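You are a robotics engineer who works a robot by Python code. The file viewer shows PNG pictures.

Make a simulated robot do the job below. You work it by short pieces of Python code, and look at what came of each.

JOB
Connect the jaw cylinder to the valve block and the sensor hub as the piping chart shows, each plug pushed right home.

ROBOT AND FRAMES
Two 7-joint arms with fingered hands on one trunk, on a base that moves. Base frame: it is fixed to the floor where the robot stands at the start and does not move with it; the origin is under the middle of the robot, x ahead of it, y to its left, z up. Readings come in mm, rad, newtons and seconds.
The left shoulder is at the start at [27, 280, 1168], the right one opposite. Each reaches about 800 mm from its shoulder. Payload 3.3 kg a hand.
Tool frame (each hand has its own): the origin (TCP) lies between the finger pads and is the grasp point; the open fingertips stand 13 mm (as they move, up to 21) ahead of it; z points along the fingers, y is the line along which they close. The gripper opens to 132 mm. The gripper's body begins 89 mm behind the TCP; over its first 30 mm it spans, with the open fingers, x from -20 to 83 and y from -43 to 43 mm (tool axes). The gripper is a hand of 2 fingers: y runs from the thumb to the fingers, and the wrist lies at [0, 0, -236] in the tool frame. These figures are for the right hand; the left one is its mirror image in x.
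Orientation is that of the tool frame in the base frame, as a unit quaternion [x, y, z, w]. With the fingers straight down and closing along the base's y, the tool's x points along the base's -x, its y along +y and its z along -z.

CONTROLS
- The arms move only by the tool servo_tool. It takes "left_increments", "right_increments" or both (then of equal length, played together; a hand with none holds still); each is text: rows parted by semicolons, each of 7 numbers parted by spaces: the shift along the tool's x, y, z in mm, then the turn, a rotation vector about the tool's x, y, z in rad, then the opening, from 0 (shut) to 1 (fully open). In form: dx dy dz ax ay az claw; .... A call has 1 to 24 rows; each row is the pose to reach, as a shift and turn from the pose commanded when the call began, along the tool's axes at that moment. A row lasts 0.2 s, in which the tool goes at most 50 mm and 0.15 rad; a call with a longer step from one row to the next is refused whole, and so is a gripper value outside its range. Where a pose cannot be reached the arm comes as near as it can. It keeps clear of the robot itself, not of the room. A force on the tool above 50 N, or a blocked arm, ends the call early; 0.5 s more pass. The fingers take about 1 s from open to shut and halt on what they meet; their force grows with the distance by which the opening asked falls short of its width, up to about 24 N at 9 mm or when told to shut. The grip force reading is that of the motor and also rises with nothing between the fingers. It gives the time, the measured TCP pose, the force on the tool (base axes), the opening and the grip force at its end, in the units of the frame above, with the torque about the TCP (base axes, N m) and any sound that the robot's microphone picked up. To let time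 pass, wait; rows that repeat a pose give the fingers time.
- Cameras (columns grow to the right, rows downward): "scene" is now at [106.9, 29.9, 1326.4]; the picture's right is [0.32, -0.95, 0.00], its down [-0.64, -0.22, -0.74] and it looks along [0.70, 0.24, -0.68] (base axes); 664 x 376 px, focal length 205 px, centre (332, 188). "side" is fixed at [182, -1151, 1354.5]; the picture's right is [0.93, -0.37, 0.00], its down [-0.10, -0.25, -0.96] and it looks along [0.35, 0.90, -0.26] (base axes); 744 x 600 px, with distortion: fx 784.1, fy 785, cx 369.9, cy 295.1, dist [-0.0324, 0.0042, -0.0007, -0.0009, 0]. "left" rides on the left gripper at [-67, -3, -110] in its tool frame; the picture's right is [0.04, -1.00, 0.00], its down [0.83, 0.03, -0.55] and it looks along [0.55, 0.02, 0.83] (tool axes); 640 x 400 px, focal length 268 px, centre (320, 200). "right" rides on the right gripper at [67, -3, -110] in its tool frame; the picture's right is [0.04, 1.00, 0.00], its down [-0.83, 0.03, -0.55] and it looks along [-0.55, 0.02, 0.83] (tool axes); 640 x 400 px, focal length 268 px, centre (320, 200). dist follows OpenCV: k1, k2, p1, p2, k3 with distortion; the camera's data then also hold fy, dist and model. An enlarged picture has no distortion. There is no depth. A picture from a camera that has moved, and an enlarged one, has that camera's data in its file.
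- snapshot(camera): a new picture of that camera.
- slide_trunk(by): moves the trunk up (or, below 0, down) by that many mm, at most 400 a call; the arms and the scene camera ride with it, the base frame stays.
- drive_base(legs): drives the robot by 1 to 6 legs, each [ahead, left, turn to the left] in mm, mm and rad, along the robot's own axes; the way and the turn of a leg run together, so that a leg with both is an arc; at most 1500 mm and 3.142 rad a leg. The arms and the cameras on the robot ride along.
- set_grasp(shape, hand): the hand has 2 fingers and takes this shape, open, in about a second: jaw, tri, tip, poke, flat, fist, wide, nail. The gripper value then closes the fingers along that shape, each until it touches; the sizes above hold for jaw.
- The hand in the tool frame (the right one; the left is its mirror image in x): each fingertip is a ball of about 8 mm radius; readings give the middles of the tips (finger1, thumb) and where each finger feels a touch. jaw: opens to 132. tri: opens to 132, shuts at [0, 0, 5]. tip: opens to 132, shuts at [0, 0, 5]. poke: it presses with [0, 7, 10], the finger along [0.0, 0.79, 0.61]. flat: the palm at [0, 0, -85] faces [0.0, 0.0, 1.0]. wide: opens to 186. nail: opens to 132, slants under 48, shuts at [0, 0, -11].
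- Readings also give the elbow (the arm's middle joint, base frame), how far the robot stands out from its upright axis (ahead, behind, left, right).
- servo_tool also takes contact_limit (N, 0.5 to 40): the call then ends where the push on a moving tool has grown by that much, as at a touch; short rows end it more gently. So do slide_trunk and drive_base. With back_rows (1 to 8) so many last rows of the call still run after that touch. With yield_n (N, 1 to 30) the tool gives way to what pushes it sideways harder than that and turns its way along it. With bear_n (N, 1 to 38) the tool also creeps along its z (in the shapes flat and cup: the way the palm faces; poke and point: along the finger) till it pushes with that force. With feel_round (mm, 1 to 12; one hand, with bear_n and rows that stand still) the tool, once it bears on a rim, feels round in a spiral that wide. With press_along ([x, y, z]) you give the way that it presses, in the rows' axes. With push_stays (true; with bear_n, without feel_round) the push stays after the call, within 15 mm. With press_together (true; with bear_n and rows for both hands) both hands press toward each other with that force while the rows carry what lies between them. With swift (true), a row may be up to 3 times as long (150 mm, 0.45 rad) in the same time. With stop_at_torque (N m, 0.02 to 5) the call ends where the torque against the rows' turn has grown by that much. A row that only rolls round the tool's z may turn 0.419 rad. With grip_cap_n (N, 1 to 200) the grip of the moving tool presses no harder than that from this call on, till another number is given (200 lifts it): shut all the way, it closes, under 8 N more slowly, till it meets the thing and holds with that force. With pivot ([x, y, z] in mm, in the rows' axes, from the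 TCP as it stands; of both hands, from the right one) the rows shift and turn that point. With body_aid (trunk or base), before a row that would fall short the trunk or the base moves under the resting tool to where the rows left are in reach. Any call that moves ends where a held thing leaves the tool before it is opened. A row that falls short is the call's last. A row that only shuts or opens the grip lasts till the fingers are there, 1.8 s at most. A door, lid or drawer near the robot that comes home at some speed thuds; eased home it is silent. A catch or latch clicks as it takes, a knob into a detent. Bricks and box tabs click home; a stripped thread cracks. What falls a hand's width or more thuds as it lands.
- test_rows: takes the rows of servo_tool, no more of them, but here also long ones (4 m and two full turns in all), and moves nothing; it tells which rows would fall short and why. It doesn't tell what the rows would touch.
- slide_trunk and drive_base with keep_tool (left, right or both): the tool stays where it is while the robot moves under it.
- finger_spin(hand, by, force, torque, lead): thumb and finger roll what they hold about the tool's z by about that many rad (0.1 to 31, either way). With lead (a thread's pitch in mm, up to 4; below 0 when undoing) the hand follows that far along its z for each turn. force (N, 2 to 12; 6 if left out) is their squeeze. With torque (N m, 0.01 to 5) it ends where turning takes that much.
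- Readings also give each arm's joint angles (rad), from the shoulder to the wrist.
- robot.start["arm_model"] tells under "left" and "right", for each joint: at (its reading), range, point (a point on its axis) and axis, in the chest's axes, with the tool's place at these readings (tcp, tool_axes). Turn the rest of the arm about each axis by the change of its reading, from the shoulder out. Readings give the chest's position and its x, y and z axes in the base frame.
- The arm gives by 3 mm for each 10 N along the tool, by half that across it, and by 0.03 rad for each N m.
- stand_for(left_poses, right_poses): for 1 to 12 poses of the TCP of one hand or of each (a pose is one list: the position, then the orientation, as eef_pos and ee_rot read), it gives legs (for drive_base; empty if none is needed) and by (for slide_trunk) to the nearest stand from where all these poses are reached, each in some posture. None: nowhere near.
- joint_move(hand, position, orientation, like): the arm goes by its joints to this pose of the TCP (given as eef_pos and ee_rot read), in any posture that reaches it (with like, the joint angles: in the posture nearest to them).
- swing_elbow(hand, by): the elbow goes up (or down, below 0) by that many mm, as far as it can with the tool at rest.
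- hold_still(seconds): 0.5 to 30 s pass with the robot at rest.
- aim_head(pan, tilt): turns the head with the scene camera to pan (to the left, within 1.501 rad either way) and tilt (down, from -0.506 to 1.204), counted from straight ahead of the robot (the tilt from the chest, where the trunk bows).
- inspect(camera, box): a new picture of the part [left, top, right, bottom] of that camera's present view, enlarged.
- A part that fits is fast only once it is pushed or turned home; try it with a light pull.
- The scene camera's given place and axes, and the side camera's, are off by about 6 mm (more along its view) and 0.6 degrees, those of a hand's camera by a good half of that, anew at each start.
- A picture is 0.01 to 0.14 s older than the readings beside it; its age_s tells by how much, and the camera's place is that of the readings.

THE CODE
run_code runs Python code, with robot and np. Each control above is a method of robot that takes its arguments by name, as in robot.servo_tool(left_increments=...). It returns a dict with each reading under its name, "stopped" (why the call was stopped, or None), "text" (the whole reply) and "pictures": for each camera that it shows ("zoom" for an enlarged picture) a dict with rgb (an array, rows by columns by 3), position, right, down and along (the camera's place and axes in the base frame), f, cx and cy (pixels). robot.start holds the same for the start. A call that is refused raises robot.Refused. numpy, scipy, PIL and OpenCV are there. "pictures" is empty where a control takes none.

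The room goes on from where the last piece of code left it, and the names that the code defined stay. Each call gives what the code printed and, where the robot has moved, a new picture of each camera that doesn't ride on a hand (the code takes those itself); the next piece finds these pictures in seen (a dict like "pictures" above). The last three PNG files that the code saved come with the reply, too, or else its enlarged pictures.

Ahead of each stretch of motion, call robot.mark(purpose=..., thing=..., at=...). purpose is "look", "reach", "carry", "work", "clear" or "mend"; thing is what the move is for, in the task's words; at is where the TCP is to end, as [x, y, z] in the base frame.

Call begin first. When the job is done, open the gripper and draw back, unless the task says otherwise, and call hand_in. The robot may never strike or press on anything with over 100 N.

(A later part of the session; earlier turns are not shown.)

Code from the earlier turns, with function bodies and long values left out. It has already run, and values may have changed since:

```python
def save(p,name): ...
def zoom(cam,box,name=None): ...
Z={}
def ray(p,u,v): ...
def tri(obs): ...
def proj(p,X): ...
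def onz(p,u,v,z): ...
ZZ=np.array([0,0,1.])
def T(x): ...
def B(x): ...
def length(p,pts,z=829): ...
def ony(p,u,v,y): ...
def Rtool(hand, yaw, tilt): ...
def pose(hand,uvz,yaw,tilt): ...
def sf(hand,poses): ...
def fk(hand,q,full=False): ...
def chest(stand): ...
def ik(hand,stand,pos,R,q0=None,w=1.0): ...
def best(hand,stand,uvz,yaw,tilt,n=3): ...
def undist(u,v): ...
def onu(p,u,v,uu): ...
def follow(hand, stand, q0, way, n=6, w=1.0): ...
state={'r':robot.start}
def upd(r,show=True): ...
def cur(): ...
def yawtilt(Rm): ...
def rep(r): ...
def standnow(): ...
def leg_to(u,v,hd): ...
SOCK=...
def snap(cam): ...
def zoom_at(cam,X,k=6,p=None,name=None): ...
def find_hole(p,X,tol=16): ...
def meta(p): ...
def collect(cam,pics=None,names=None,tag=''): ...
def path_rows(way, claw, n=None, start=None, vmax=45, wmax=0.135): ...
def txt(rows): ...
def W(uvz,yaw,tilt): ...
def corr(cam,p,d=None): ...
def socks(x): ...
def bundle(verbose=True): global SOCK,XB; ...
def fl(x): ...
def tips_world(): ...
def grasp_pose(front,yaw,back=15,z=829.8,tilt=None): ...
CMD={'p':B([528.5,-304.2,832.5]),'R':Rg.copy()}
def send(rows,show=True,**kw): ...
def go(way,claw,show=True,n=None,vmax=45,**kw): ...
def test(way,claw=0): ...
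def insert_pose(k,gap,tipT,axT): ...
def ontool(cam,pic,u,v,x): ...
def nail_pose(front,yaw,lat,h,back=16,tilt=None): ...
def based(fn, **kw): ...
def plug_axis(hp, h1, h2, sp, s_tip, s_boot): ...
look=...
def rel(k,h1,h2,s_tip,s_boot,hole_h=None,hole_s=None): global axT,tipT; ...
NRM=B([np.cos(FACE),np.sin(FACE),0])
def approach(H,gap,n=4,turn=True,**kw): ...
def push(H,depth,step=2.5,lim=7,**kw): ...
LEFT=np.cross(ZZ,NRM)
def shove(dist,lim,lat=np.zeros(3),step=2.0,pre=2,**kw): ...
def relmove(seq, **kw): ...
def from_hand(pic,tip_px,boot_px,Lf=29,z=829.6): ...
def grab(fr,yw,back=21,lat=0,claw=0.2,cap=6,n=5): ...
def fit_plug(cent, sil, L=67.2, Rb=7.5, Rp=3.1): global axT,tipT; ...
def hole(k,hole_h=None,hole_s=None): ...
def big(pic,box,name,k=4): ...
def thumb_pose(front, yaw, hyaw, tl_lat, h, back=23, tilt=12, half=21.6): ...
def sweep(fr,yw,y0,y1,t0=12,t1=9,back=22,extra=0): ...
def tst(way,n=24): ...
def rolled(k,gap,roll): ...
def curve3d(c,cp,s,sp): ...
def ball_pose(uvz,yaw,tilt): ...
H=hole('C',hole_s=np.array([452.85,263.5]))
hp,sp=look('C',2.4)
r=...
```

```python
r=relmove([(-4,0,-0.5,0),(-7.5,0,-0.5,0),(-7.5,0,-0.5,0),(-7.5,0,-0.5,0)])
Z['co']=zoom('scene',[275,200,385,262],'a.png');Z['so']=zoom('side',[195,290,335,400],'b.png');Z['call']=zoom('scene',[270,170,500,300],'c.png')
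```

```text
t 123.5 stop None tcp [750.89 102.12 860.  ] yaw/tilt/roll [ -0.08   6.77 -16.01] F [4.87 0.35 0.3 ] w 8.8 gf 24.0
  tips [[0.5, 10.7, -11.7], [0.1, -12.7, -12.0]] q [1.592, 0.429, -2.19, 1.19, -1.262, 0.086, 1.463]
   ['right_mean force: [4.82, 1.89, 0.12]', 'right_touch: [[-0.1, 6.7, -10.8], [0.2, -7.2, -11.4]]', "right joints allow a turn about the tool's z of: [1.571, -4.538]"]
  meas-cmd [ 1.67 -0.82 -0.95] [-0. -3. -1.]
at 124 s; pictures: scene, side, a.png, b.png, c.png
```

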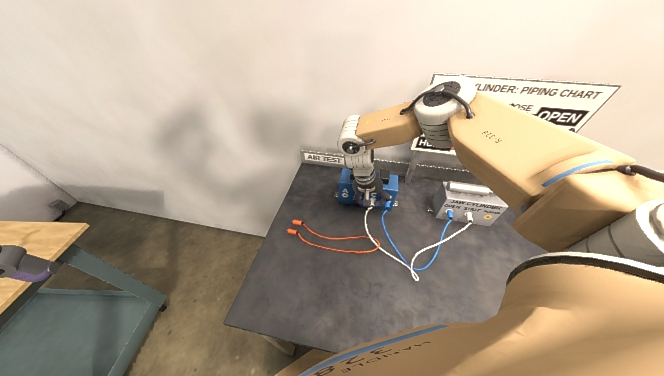

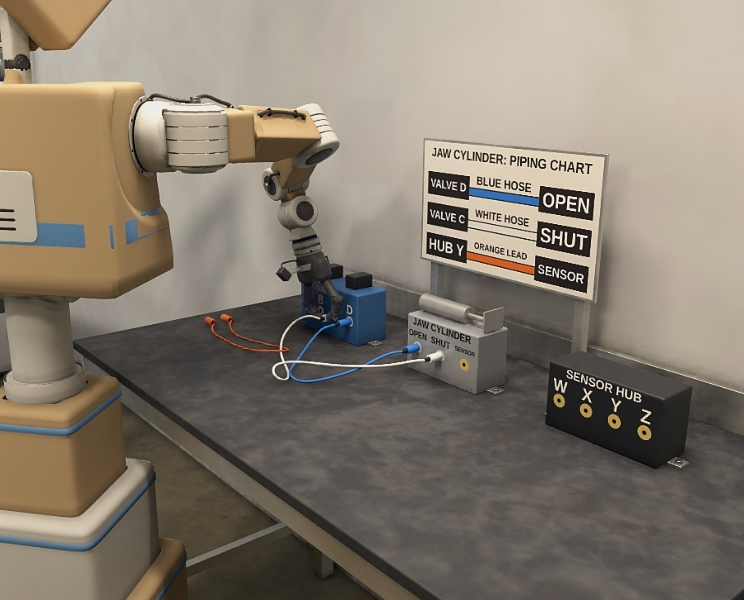

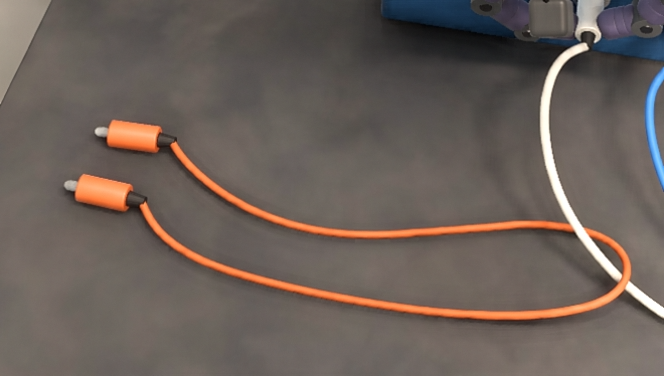

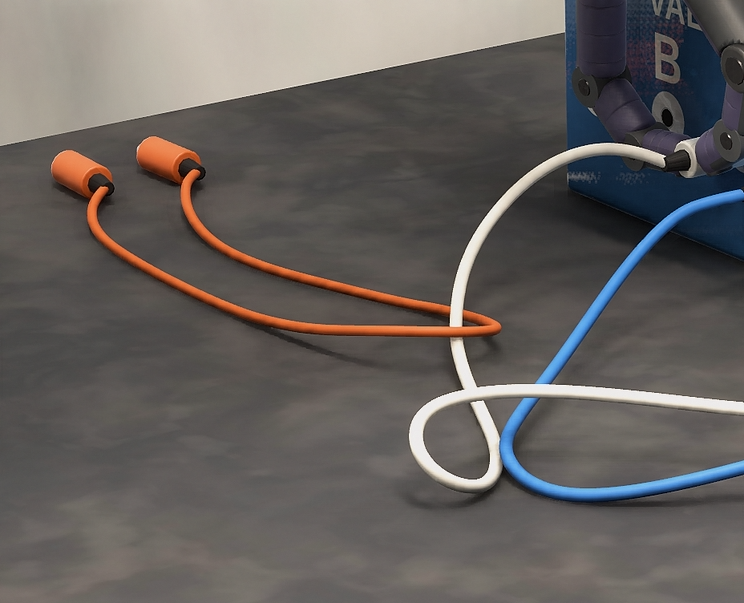

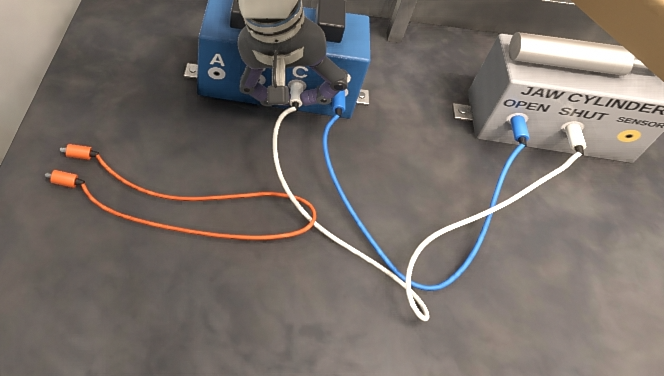

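```python
c=corr('scene',Z['co']);s=corr('side',Z['so'])
Op={}
for nm,a,b in [('o1boot',(145,202),(108,189)),('o2boot',(175,141),(199,173))]:
    x,e=tri([(c,*a),(s,*b)]);Op[nm]=T(x);print(nm,T(x),e)
for k,px in(('o1',(66,185)),('o2',(96,131))):
    t=T(onz(c,*px,829.6));b=Op[k+'boot'];ax=t-b;ax[2]=0;Ln=np.linalg.norm(ax);Op[k+'yaw']=np.degrees(np.arctan2(ax[1],ax[0]));Op[k+'front']=b+ax/Ln*38;print(k,Ln,Op[k+'yaw'],Op[k+'front'])
p=T(CMD['p'])
hv=thumb_pose(Op['o1front'],Op['o1yaw'],Op['o1yaw'],-15,25,back=21,tilt=9)
upd_=-CMD['R'][:,2]
way=[(CMD['p']-4*NRM+24*upd_,CMD['R']),W((700,170,915),25,8),W((635,300,880),70,9),hv]
if tst(way,20):
    robot.mark(purpose='clear',thing='white hose plug in VALVE C',at=fl(way[0][0]))
    r=relmove([(1.5,0,0,0.11),(1.5,0,0,0.165)],show=False)
    robot.mark(purpose='reach',thing='orange lead plug',at=fl(hv[0]-24*ZZ))
    r=go(way,(0.165,0.2),n=20)
    Z['h']=zoom('right',[160,100,440,275],'a.png');Z['s']=zoom_at('side',cur()[0]+20*ZZ,6,name='b.png');zoom_at('side',SOCK['C']-20*NRM,8,name='c.png')
```

```text
o1boot [615.63 331.48 829.05] [0.8 0.8]
o2boot [656.67 326.78 829.28] [0.38 0.38]
o1 46.16771879127486 88.96387587165106 [616.32 369.48 829.05]
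o2 46.482320060658004 93.31646943593398 [654.47 364.71 829.28]
every row is in reach
t 129.2 stop None tcp [609.89 350.47 841.  ] yaw/tilt/roll [88.71  9.01 -0.07] F [ 0.25 -0.51  0.9 ] w 25.2 gf 0.1
  tips [[-0.7, 21.9, -11.4], [0.9, -21.3, -11.4]] q [1.576, 0.023, -2.215, 1.114, -0.824, 0.206, 0.354]
   ["right joints allow a turn about the tool's z of: [4.363, -3.491]"]
  meas-cmd [ 1.02  0.14 -2.2 ] [ 0. -1. -4.]
at 129 s; pictures: scene, side, a.png, b.png, c.png
```

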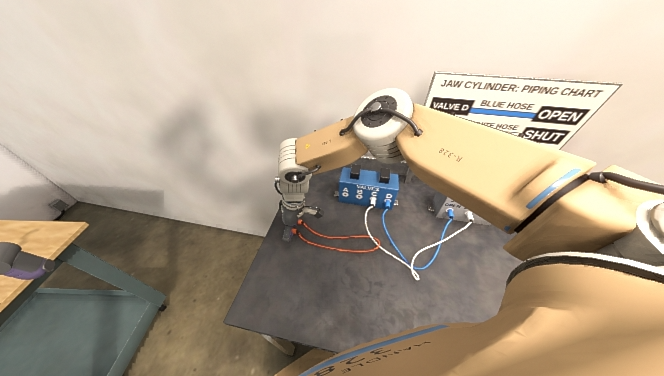

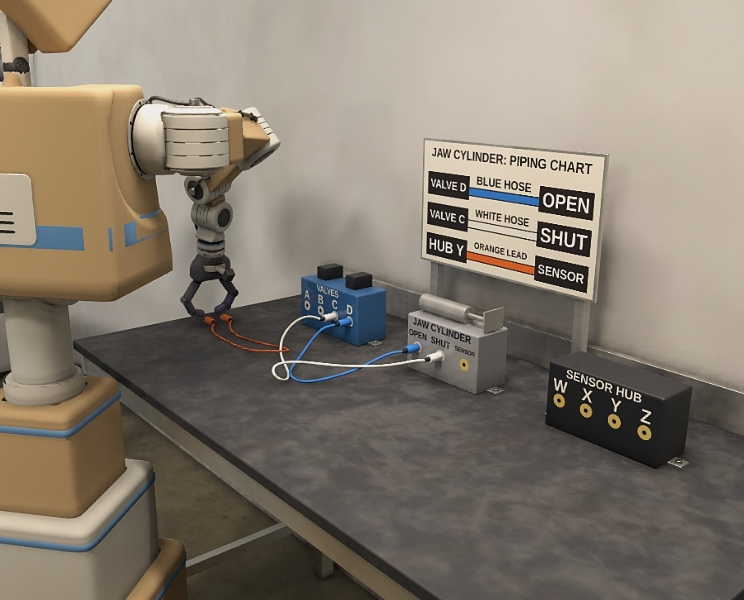

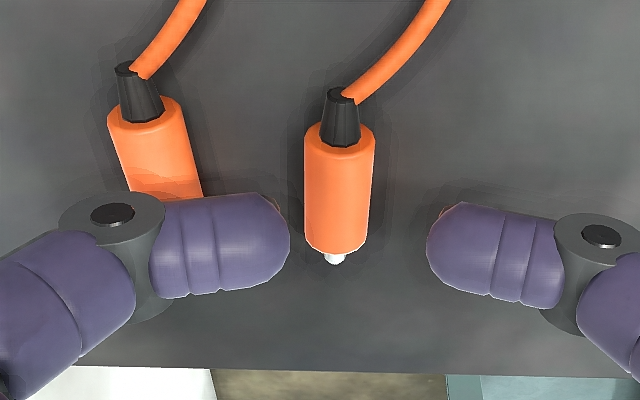

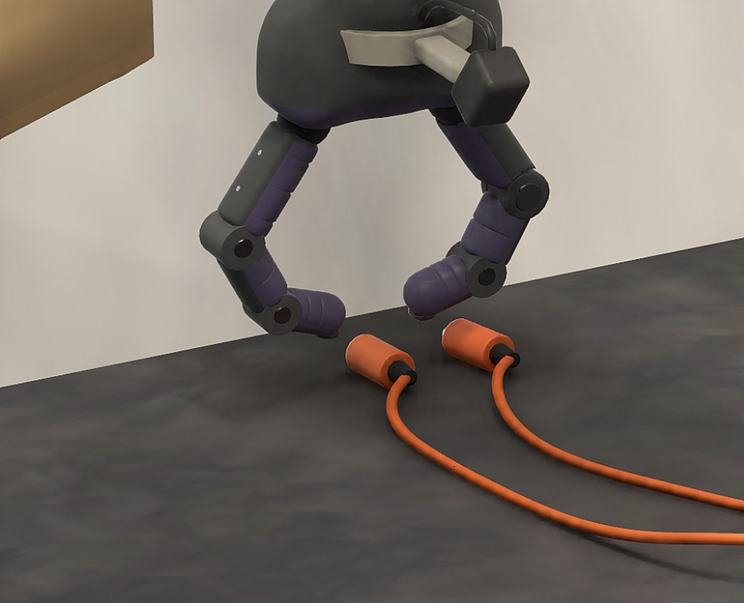

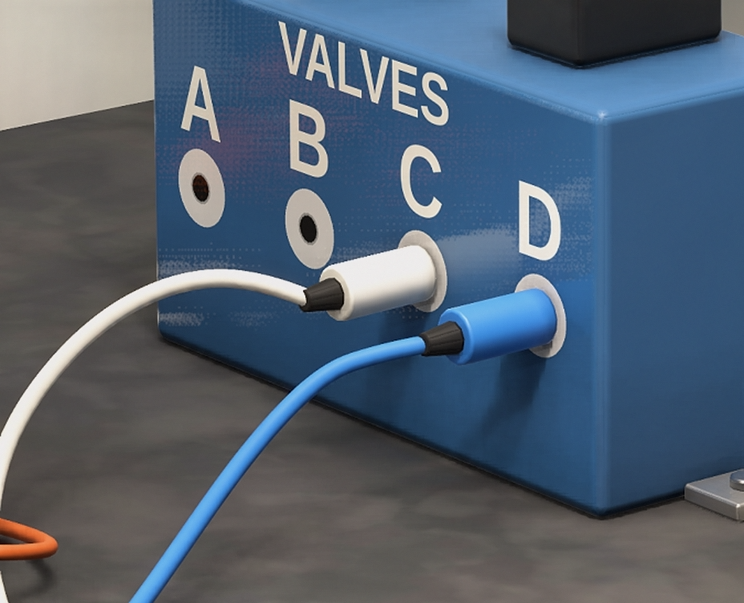

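```python
def from_hand2(pic,front_px,boot_px,z=829.6):
    h=corr('right',pic);t=T(onz(h,*front_px,z));b=T(onz(h,*boot_px,z));ax=t-b;Ln=np.linalg.norm(ax);ax/=Ln
    y=np.degrees(np.arctan2(ax[1],ax[0]));fr=b+ax*38;print('front',fr,'yaw %.1f len %.1f'%(y,Ln));return fr,y
fr,yw=from_hand2(Z['h'],(335,256),(340,97));fr2,yw2=from_hand2(Z['h'],(168,198),(131,72))
lat=np.array([-np.sin(np.radians(yw)),np.cos(np.radians(yw)),0]);print('spacing',(fr-fr2)@lat)
r=sweep(fr,yw,yw,yw+1,t0=9,t1=9,back=20)
Z['h']=zoom('right',[160,120,440,295],'a.png');Z['s']=zoom_at('side',cur()[0]+30*ZZ,6,name='b.png')
```

```text
front [617.94 368.42 829.6 ] yaw 87.6 len 44.4
front [655.58 363.82 829.6 ] yaw 91.3 len 31.4
spacing 37.79672784325545
t 131.0 stop None tcp [593.13 350.88 819.6 ] yaw/tilt/roll [88.22  8.84 -0.17] F [-0.63  0.95 -0.3 ] w 25.2 gf 0.1
  tips [[-0.7, 21.9, -11.4], [0.9, -21.3, -11.4]] q [1.52, -0.007, -2.215, 1.094, -0.81, 0.161, 0.377]
   ["right joints allow a turn about the tool's z of: [4.363, -3.491]"]
  meas-cmd [ 1.1   0.24 -1.99] [-3. -3. -6.]
at 131 s; pictures: scene, side, a.png, b.png
```

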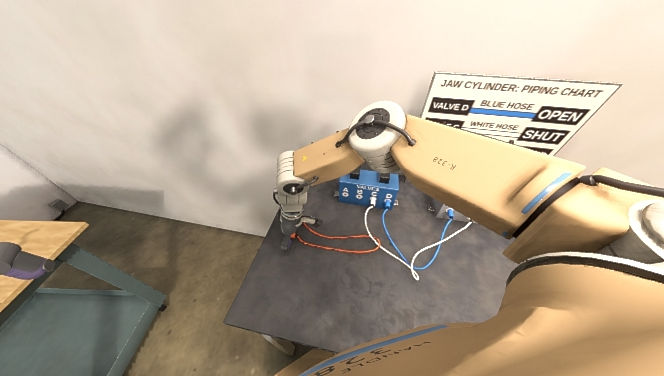

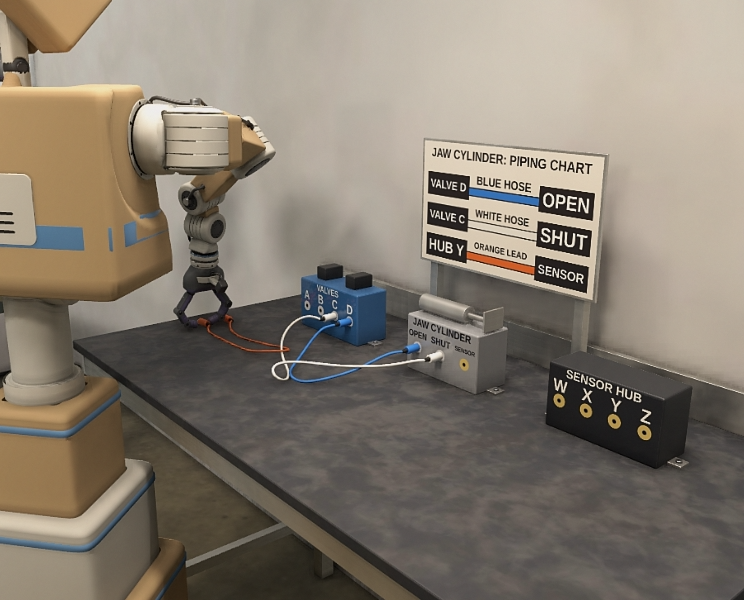

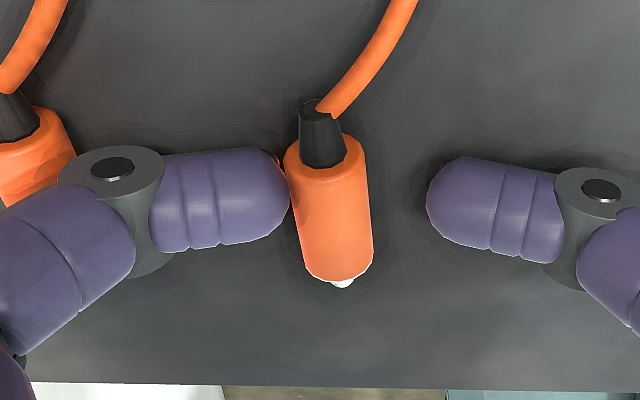

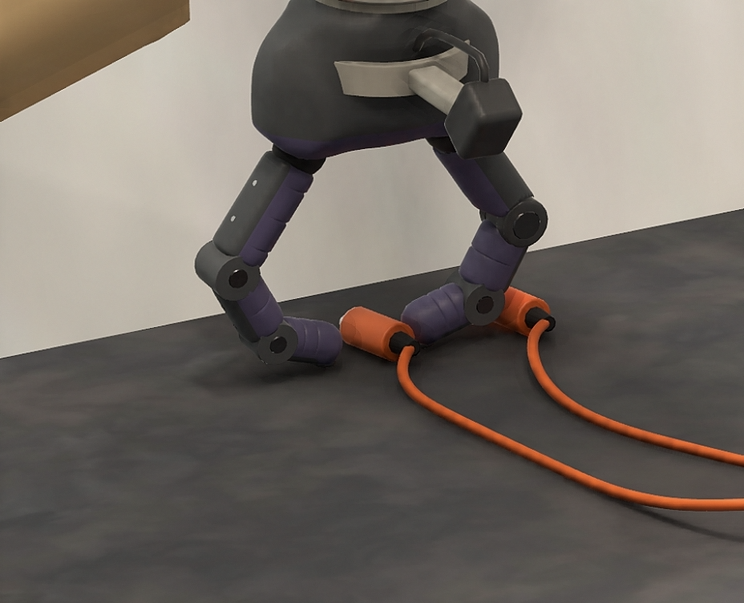

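```python
fr,yw=from_hand2(Z['h'],(342,280),(316,109))
def grab(fr,yw,back=21,lat=0,claw=0.2,cap=7,n=5):
    w=nail_pose(fr,yw,lat,0.0,back=back);p,Rm=cur()
    off=CMD['p']-p;off[2]=0
    go([(w[0]+off,w[1])],claw,n=n)
    return send([[0,0,0,0,0,0,claw]]*2+[[0,0,0,0,0,0,0]]*3,bear_n=4.5,grip_cap_n=cap)
r=grab(fr,yw,back=20.5,lat=4,n=3,cap=7)
Z['h']=zoom('right',[200,140,440,290],'a.png');Z['s']=zoom_at('side',B(fr),8,name='b.png')
```

```text
front [601.05 368.34 829.6 ] yaw 94.2 len 45.6
t 131.9 stop None tcp [597.14 349.62 817.  ] yaw/tilt/roll [94.02  9.04  0.09] F [ 0.88 -0.19  0.7 ] w 25.4 gf 0.0
  tips [[0.3, 19.8, -11.3], [0.1, -20.8, -13.0]] q [1.522, -0.002, -2.244, 1.084, -0.777, 0.197, 0.274]
   ['right_touch: [[5.0, 14.9, -2.8], [5.0, -16.0, -3.2]]', "right joints allow a turn about the tool's z of: [4.538, -3.491]"]
  meas-cmd [ 0.61  0.6  -1.2 ] [ 1.  2. -3.]
t 133.5 stop None tcp [598.09 349.93 816.6 ] yaw/tilt/roll [94.01  8.85 -0.04] F [0.32 0.63 2.3 ] w 13.6 gf 6.7
  tips [[0.0, 12.1, -12.1], [0.2, -15.4, -13.0]] q [1.518, -0.005, -2.246, 1.072, -0.775, 0.201, 0.271]
   ['right_mean force: [-0.26, -0.37, 2.91]', 'right_touch: [[1.0, 7.2, -10.7], [2.6, -9.1, -10.5]]', "right joints allow a turn about the tool's z of: [4.538, -3.491]"]
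  meas-cmd [0. 0. 0.] [0. 0. 0.]
at 133 s; pictures: scene, side, a.png, b.png
```

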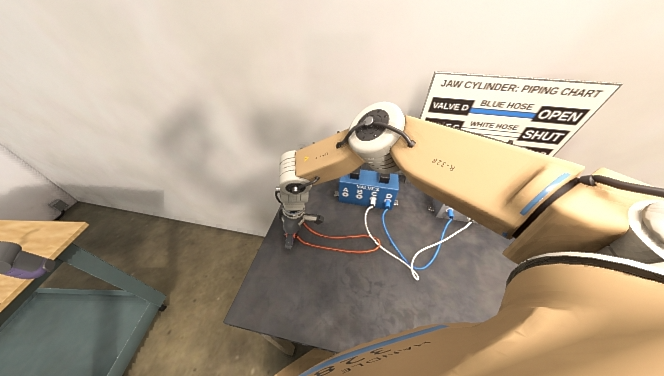

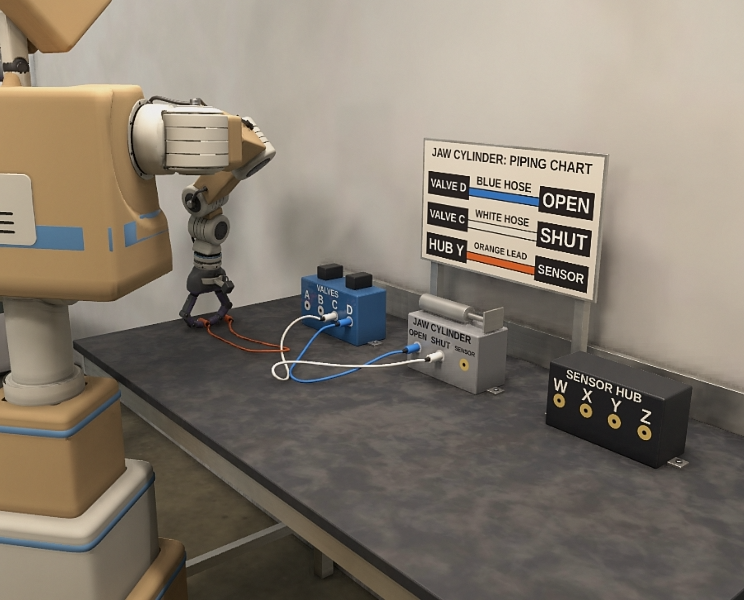

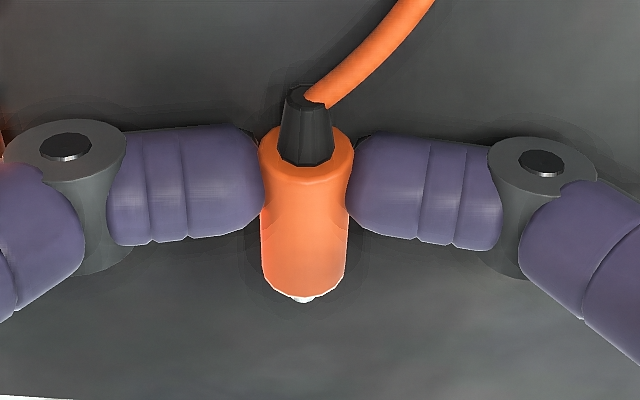

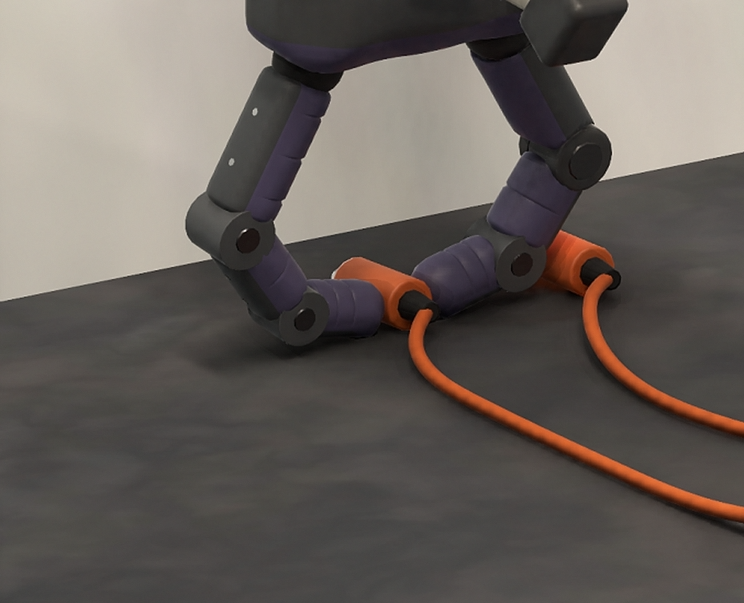

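```python
p=T(CMD['p'])
way=[W(p+[0,0,25],93,9),W((605,295,915),80,9),W((630,235,1000),62,9)]
if tst(way,14):
    robot.mark(purpose='carry',thing='orange lead plug to HUB Y',at=fl(B([735,-574,860])))
    r=go(way,0,n=14)
    zoom('side',[180,220,440,430],'a.png');zoom('scene',[260,150,540,310],'b.png');Z['h']=zoom('right',[200,140,440,290],'c.png')
    print(leg_to(167,-200,28))
```

```text
every row is in reach
t 136.7 stop None tcp [630.08 232.22 998.1 ] yaw/tilt/roll [61.91  9.19  0.02] F [-0.06  0.44 -0.1 ] w 10.8 gf 6.9
  tips [[0.6, 11.5, -10.8], [-0.2, -15.1, -11.9]] q [1.937, 0.508, -1.95, 1.859, -1.194, 0.106, 0.956]
   ['right_touch: [[-0.6, 6.1, -11.2], [-0.2, -8.2, -11.1]]', "right joints allow a turn about the tool's z of: [2.094, -4.014]"]
  meas-cmd [ 0.08 -2.78 -1.9 ] [ 3. -1. -2.]
[-188.01336160864014, -265.04432298804574, -0.20730780944158766]
at 137 s; pictures: scene, side, a.png, b.png, c.png
```

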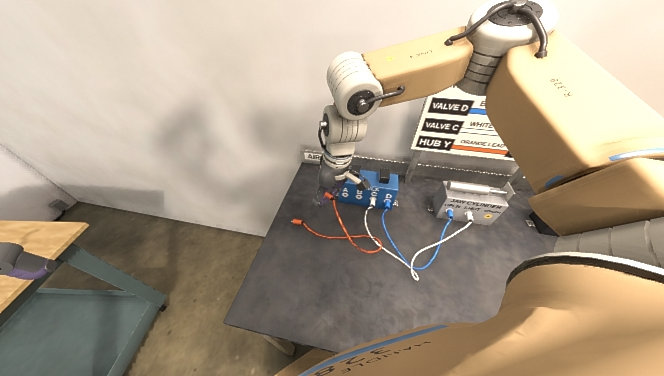

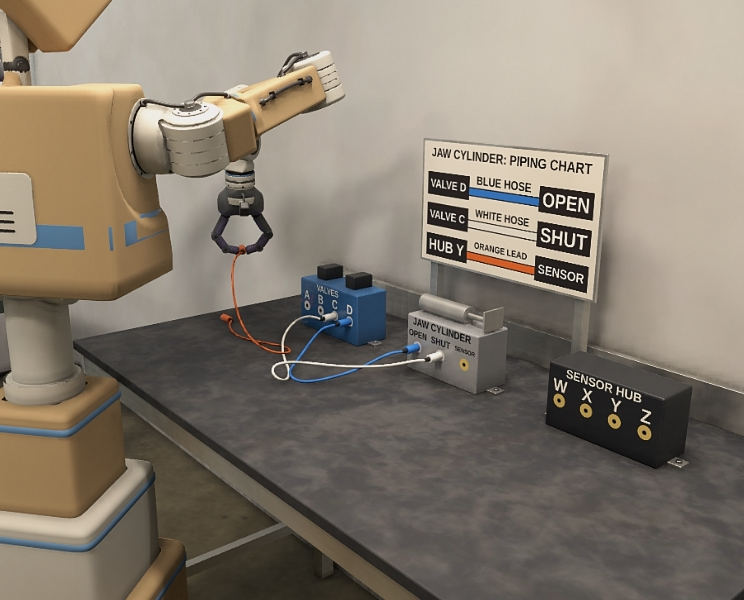

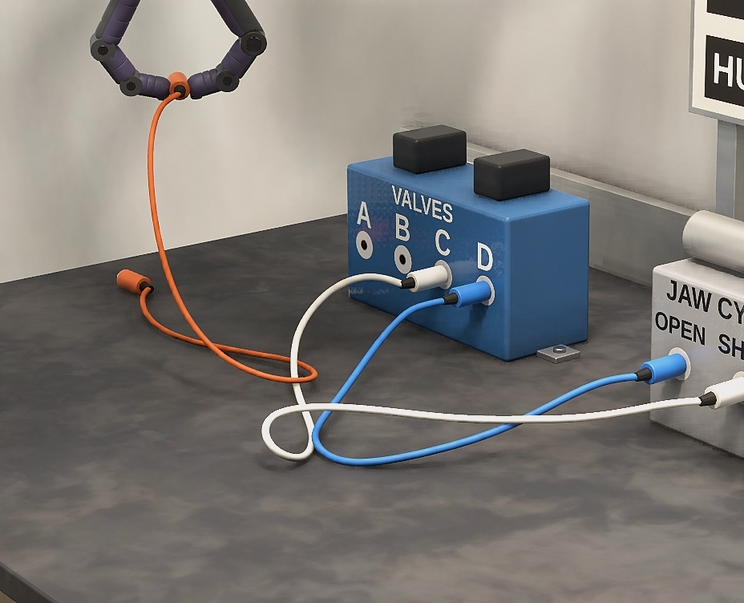

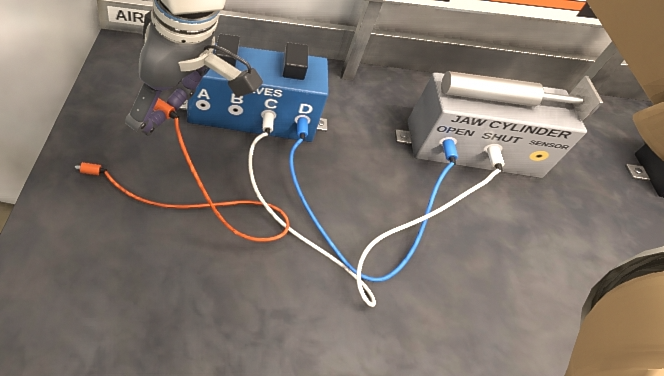

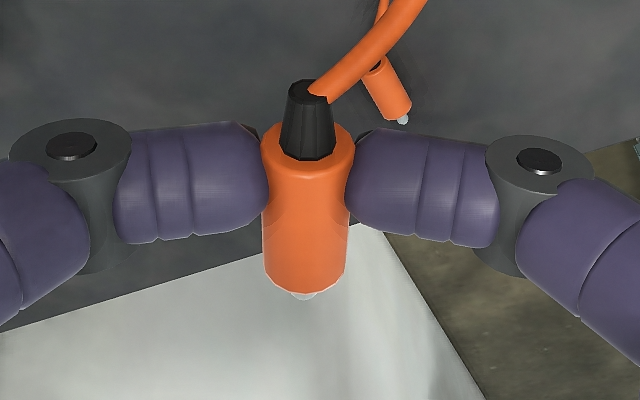

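```python
robot.mark(purpose='carry',thing='orange lead plug to HUB Y',at=fl(B([735,-574,860])))
r=based(robot.drive_base,legs=[leg_to(167,-200,28)])
zoom('side',[180,220,440,430],'a.png');zoom('scene',[160,120,480,300],'b.png');Z['h']=zoom('right',[200,140,440,290],'c.png')
```

```text
t 139.2 stop None tcp [ 635.88 -186.22  997.9 ] yaw/tilt/roll [50.08  9.17 -0.02] F [-0.13 -1.01 -0.1 ] w 10.7 gf 7.3
  tips [[0.6, 11.5, -10.8], [-0.2, -15.1, -11.9]] q [1.937, 0.504, -1.95, 1.852, -1.194, 0.108, 0.953]
   ['right_touch: [[0.1, 6.1, -10.6], [0.4, -7.6, -11.3]]']
stand [ 170.  -199.7   28. ] [-546.0, 215.0]
at 139 s; pictures: scene, side, a.png, b.png, c.png
```

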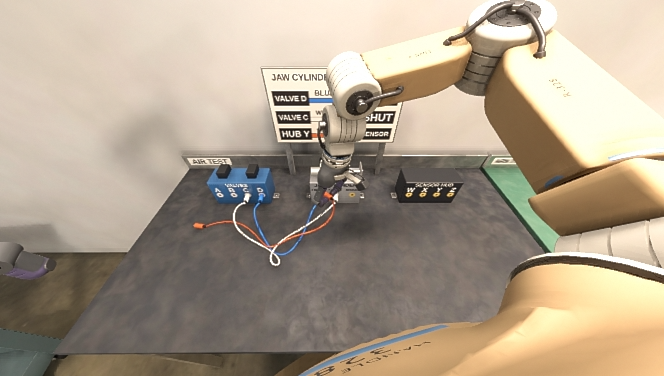

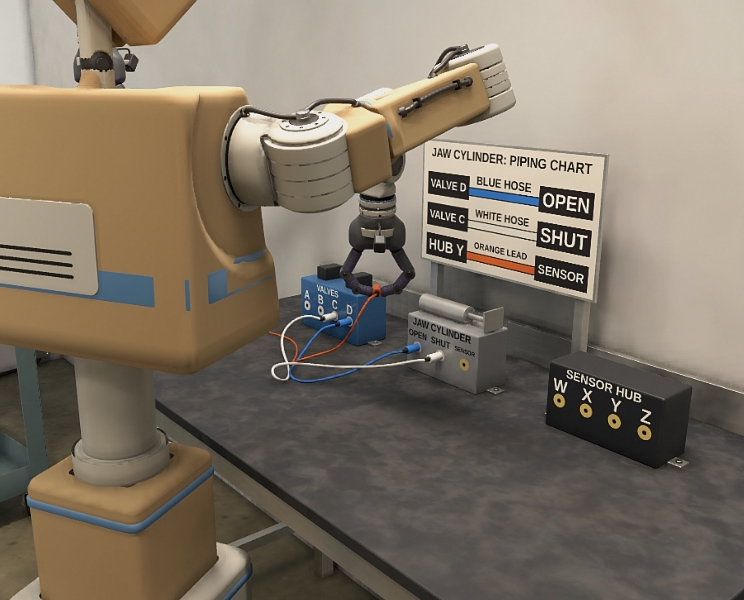

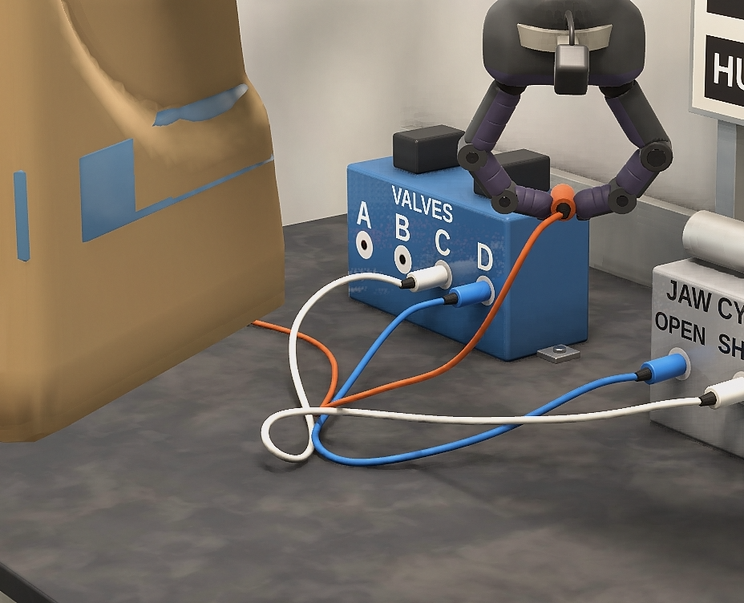

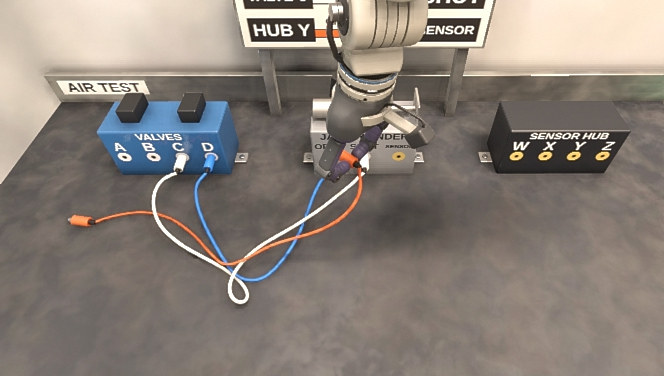

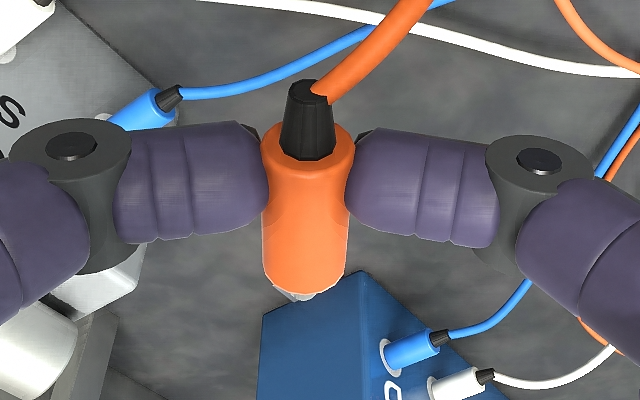

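```python
way=[W((685,-330,1020),22,9),W((695,-480,1025),2,9)]
rest=[W((670,-640,1030),-15,9),W((590,-790,1030),-25,9)]
tst(way+rest,22)
if tst(way,14):
    robot.mark(purpose='carry',thing='orange lead, drawn out from under the white hose',at=fl(way[-1][0]))
    r=go(way,0,n=14)
    zoom('side',[240,220,500,430],'a.png');zoom('scene',[160,120,480,300],'b.png');Z['h']=zoom('right',[200,140,440,290],'c.png')
```

```text
right hand would fall short: row 12, 13, 14, 15, 16, 17, 18, 19, 20, 21, 22 (row 12: joint 3, 5 at its end (1 is at the shoulder); short by 24.0 mm and 0.035 rad; another posture of the arm reaches th
every row is in reach
t 142.9 stop None tcp [ 695.48 -484.36 1022.4 ] yaw/tilt/roll [1.75 9.04 0.35] F [ 0.25 -0.19 -0.1 ] w 10.1 gf 6.6
  tips [[0.6, 11.5, -10.8], [-0.4, -14.5, -11.2]] q [2.391, 1.316, -2.285, 1.958, -1.485, 0.065, 1.038]
   ['right_touch: [[1.0, 5.7, -10.3], [-0.4, -9.3, -10.3]]', "right joints allow a turn about the tool's z of: [1.92, -4.014]"]
  meas-cmd [ 0.48 -4.36 -2.6 ] [ 6. -0. -4.]
at 143 s; pictures: scene, side, a.png, b.png, c.png
```

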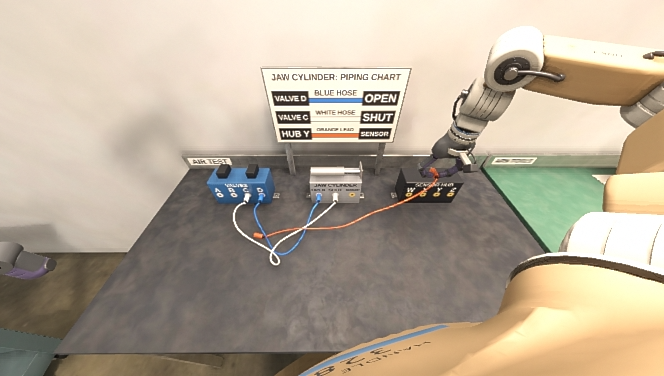

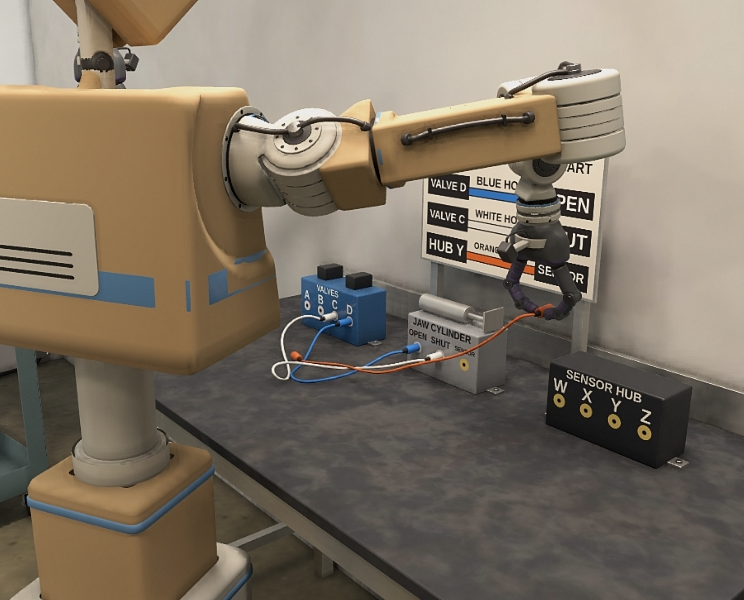

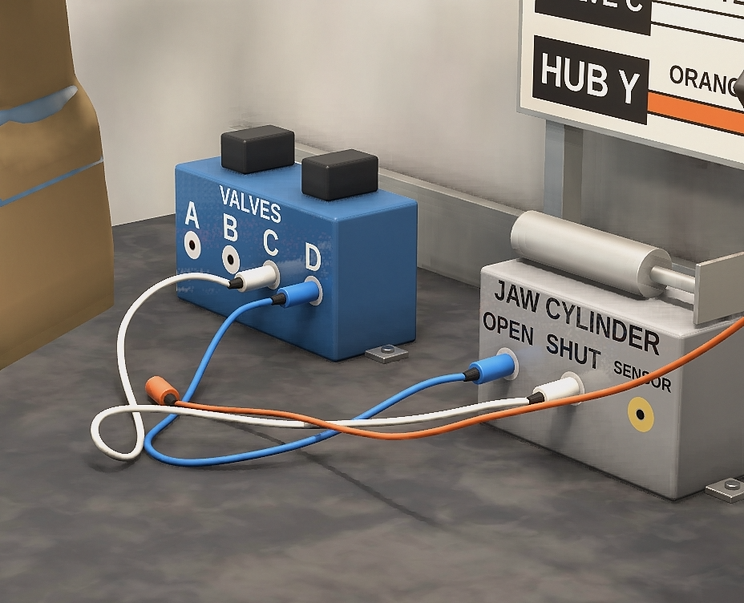

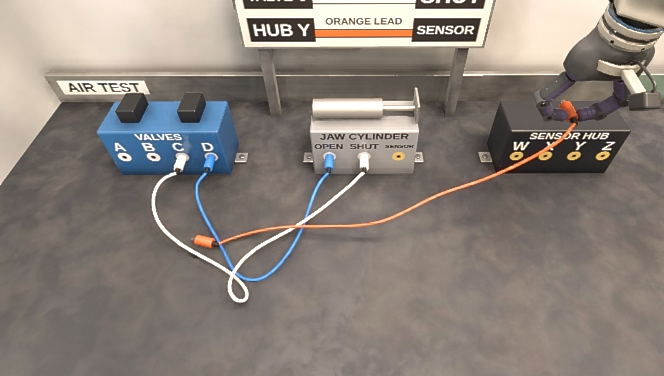

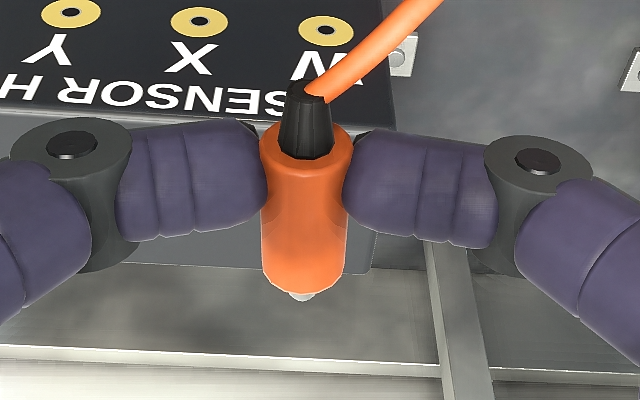

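```python
for way in ([W((700,-640,1010),-5,9),W((640,-790,990),-12,9)],
            [W((690,-640,985),-3,9),W((625,-790,960),-10,9)],
            [W((690,-640,985),2,9),W((625,-790,960),2,9)],
            [W((690,-630,950),0,9),W((620,-790,930),-10,9)]):
    tst(way,14);tst(way+[W((690,-610,885),0,7),W((720,-572,860),0,6)],24)
```

```text
right hand would fall short: row 4, 5, 6, 7, 8, 9, 10, 11, 12, 13, 14 (row 4: joint 3, 5 at its end (1 is at the shoulder); short by 19.0 mm and 0.017 rad; another posture of the arm reaches the last 
right hand would fall short: row 5, 6, 7, 8, 9, 10, 11, 12, 13, 14, 15, 16, 17, 18 (row 5: joint 3, 5 at its end (1 is at the shoulder); short by 22.0 mm and 0.017 rad; another posture of the arm reac
right hand would fall short: row 4, 5, 6, 7, 8, 9, 10, 11, 12, 13, 14 (row 4: joint 3, 5 at its end (1 is at the shoulder); short by 17.0 mm and 0.0 rad; another posture of the arm reaches the last po
right hand would fall short: row 5, 6, 7, 8, 9, 10, 11, 12, 13, 14, 15, 16, 17, 18 (row 5: joint 3, 5 at its end (1 is at the shoulder); short by 12.0 mm and 0.0 rad; another posture of the arm reache
right hand would fall short: row 4, 5, 6, 7, 8, 9, 10, 11, 12, 13, 14 (row 4: joint 3, 5 at its end (1 is at the shoulder); short by 18.0 mm and 0.0 rad; another posture of the arm reaches the last po
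right hand would fall short: row 5, 6, 7, 8, 9, 10, 11, 12, 13, 14, 15, 16, 17, 18 (row 5: joint 3, 5 at its end (1 is at the shoulder); short by 12.0 mm and 0.0 rad; another posture of the arm reache
right hand would fall short: row 5, 6, 7, 8, 9, 10, 11, 12, 13, 14 (row 5: joint 3, 5 at its end (1 is at the shoulder); short by 7.0 mm and 0.0 rad; another posture of the arm reaches the last pose; 
right hand would fall short: row 7, 8, 9, 10, 11, 12, 13, 14, 15, 16, 17 (row 7: joint 3, 5 at its end (1 is at the shoulder); short by 20.0 mm and 0.0 rad; another posture of the arm reaches the last
at 143 s; pictures: scene, side
```

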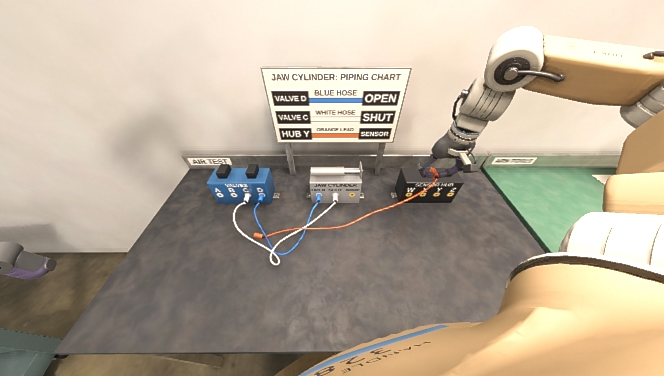

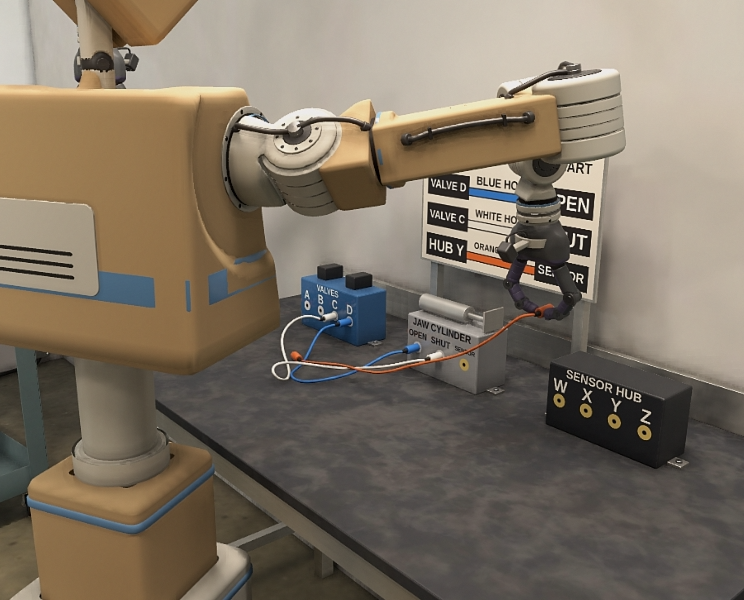

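```python
for way in ([W((695,-520,940),2,9),W((685,-620,915),0,9),W((620,-790,950),-10,9)],
            [W((695,-530,925),2,9),W((685,-620,900),0,9),W((620,-790,915),-10,9)],
            [W((695,-530,925),2,9),W((685,-620,900),0,9),W((650,-720,940),-10,9),W((600,-810,1000),-20,9)],
            [W((700,-540,920),2,7),W((725,-572,860),0,6)]):
    tst(way,18)
print(state['r']['right_elbow'],state['r']['chest position'])
```

```text
every row is in reach
every row is in reach
every row is in reach
every row is in reach
[698.2, -442.8, 1321.7] [227.8, -133.0, 1264.9]
at 143 s; pictures: scene, side
```

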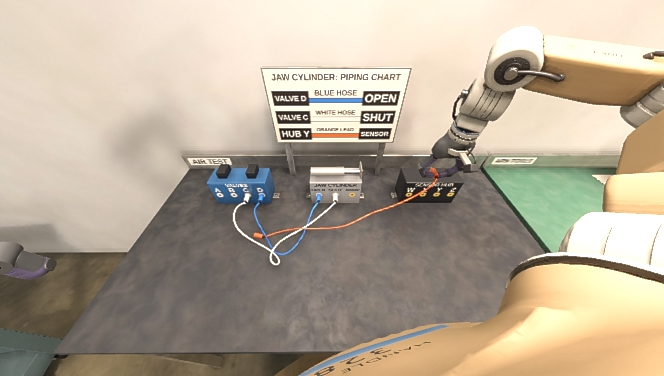

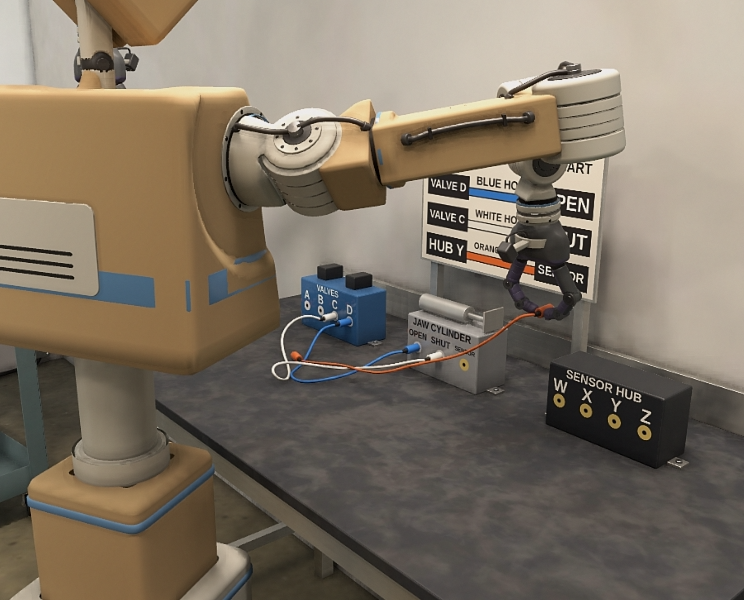

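```python
way=[W((695,-522,942),2,9),W((680,-650,925),-3,9)]
if tst(way,12):
    robot.mark(purpose='carry',thing='orange lead, drawn out over the hoses',at=fl(B([615,-795,965])))
    r=go(way,0,n=12)
    zoom('side',[240,260,500,440],'a.png');zoom('scene',[180,150,440,290],'b.png');Z['h']=zoom('right',[200,140,440,290],'c.png')
```

```text
every row is in reach
t 145.7 stop None tcp [ 679.45 -652.73  921.3 ] yaw/tilt/roll [-3.03  9.06  0.14] F [-0.45 -0.69 -0.5 ] w 10.2 gf 6.8
  tips [[0.6, 11.5, -10.8], [-0.3, -13.4, -11.9]] q [1.962, 1.759, -2.018, 1.623, -1.353, -0.134, 0.403]
   ['right_touch: [[-0.2, 6.7, -11.2], [-0.3, -8.5, -9.5]]', "right joints allow a turn about the tool's z of: [2.618, -3.316]"]
  meas-cmd [-0.55 -2.73 -3.7 ] [ 2. -1. -1.]
at 148 s; pictures: scene, side, a.png, b.png, c.png
```

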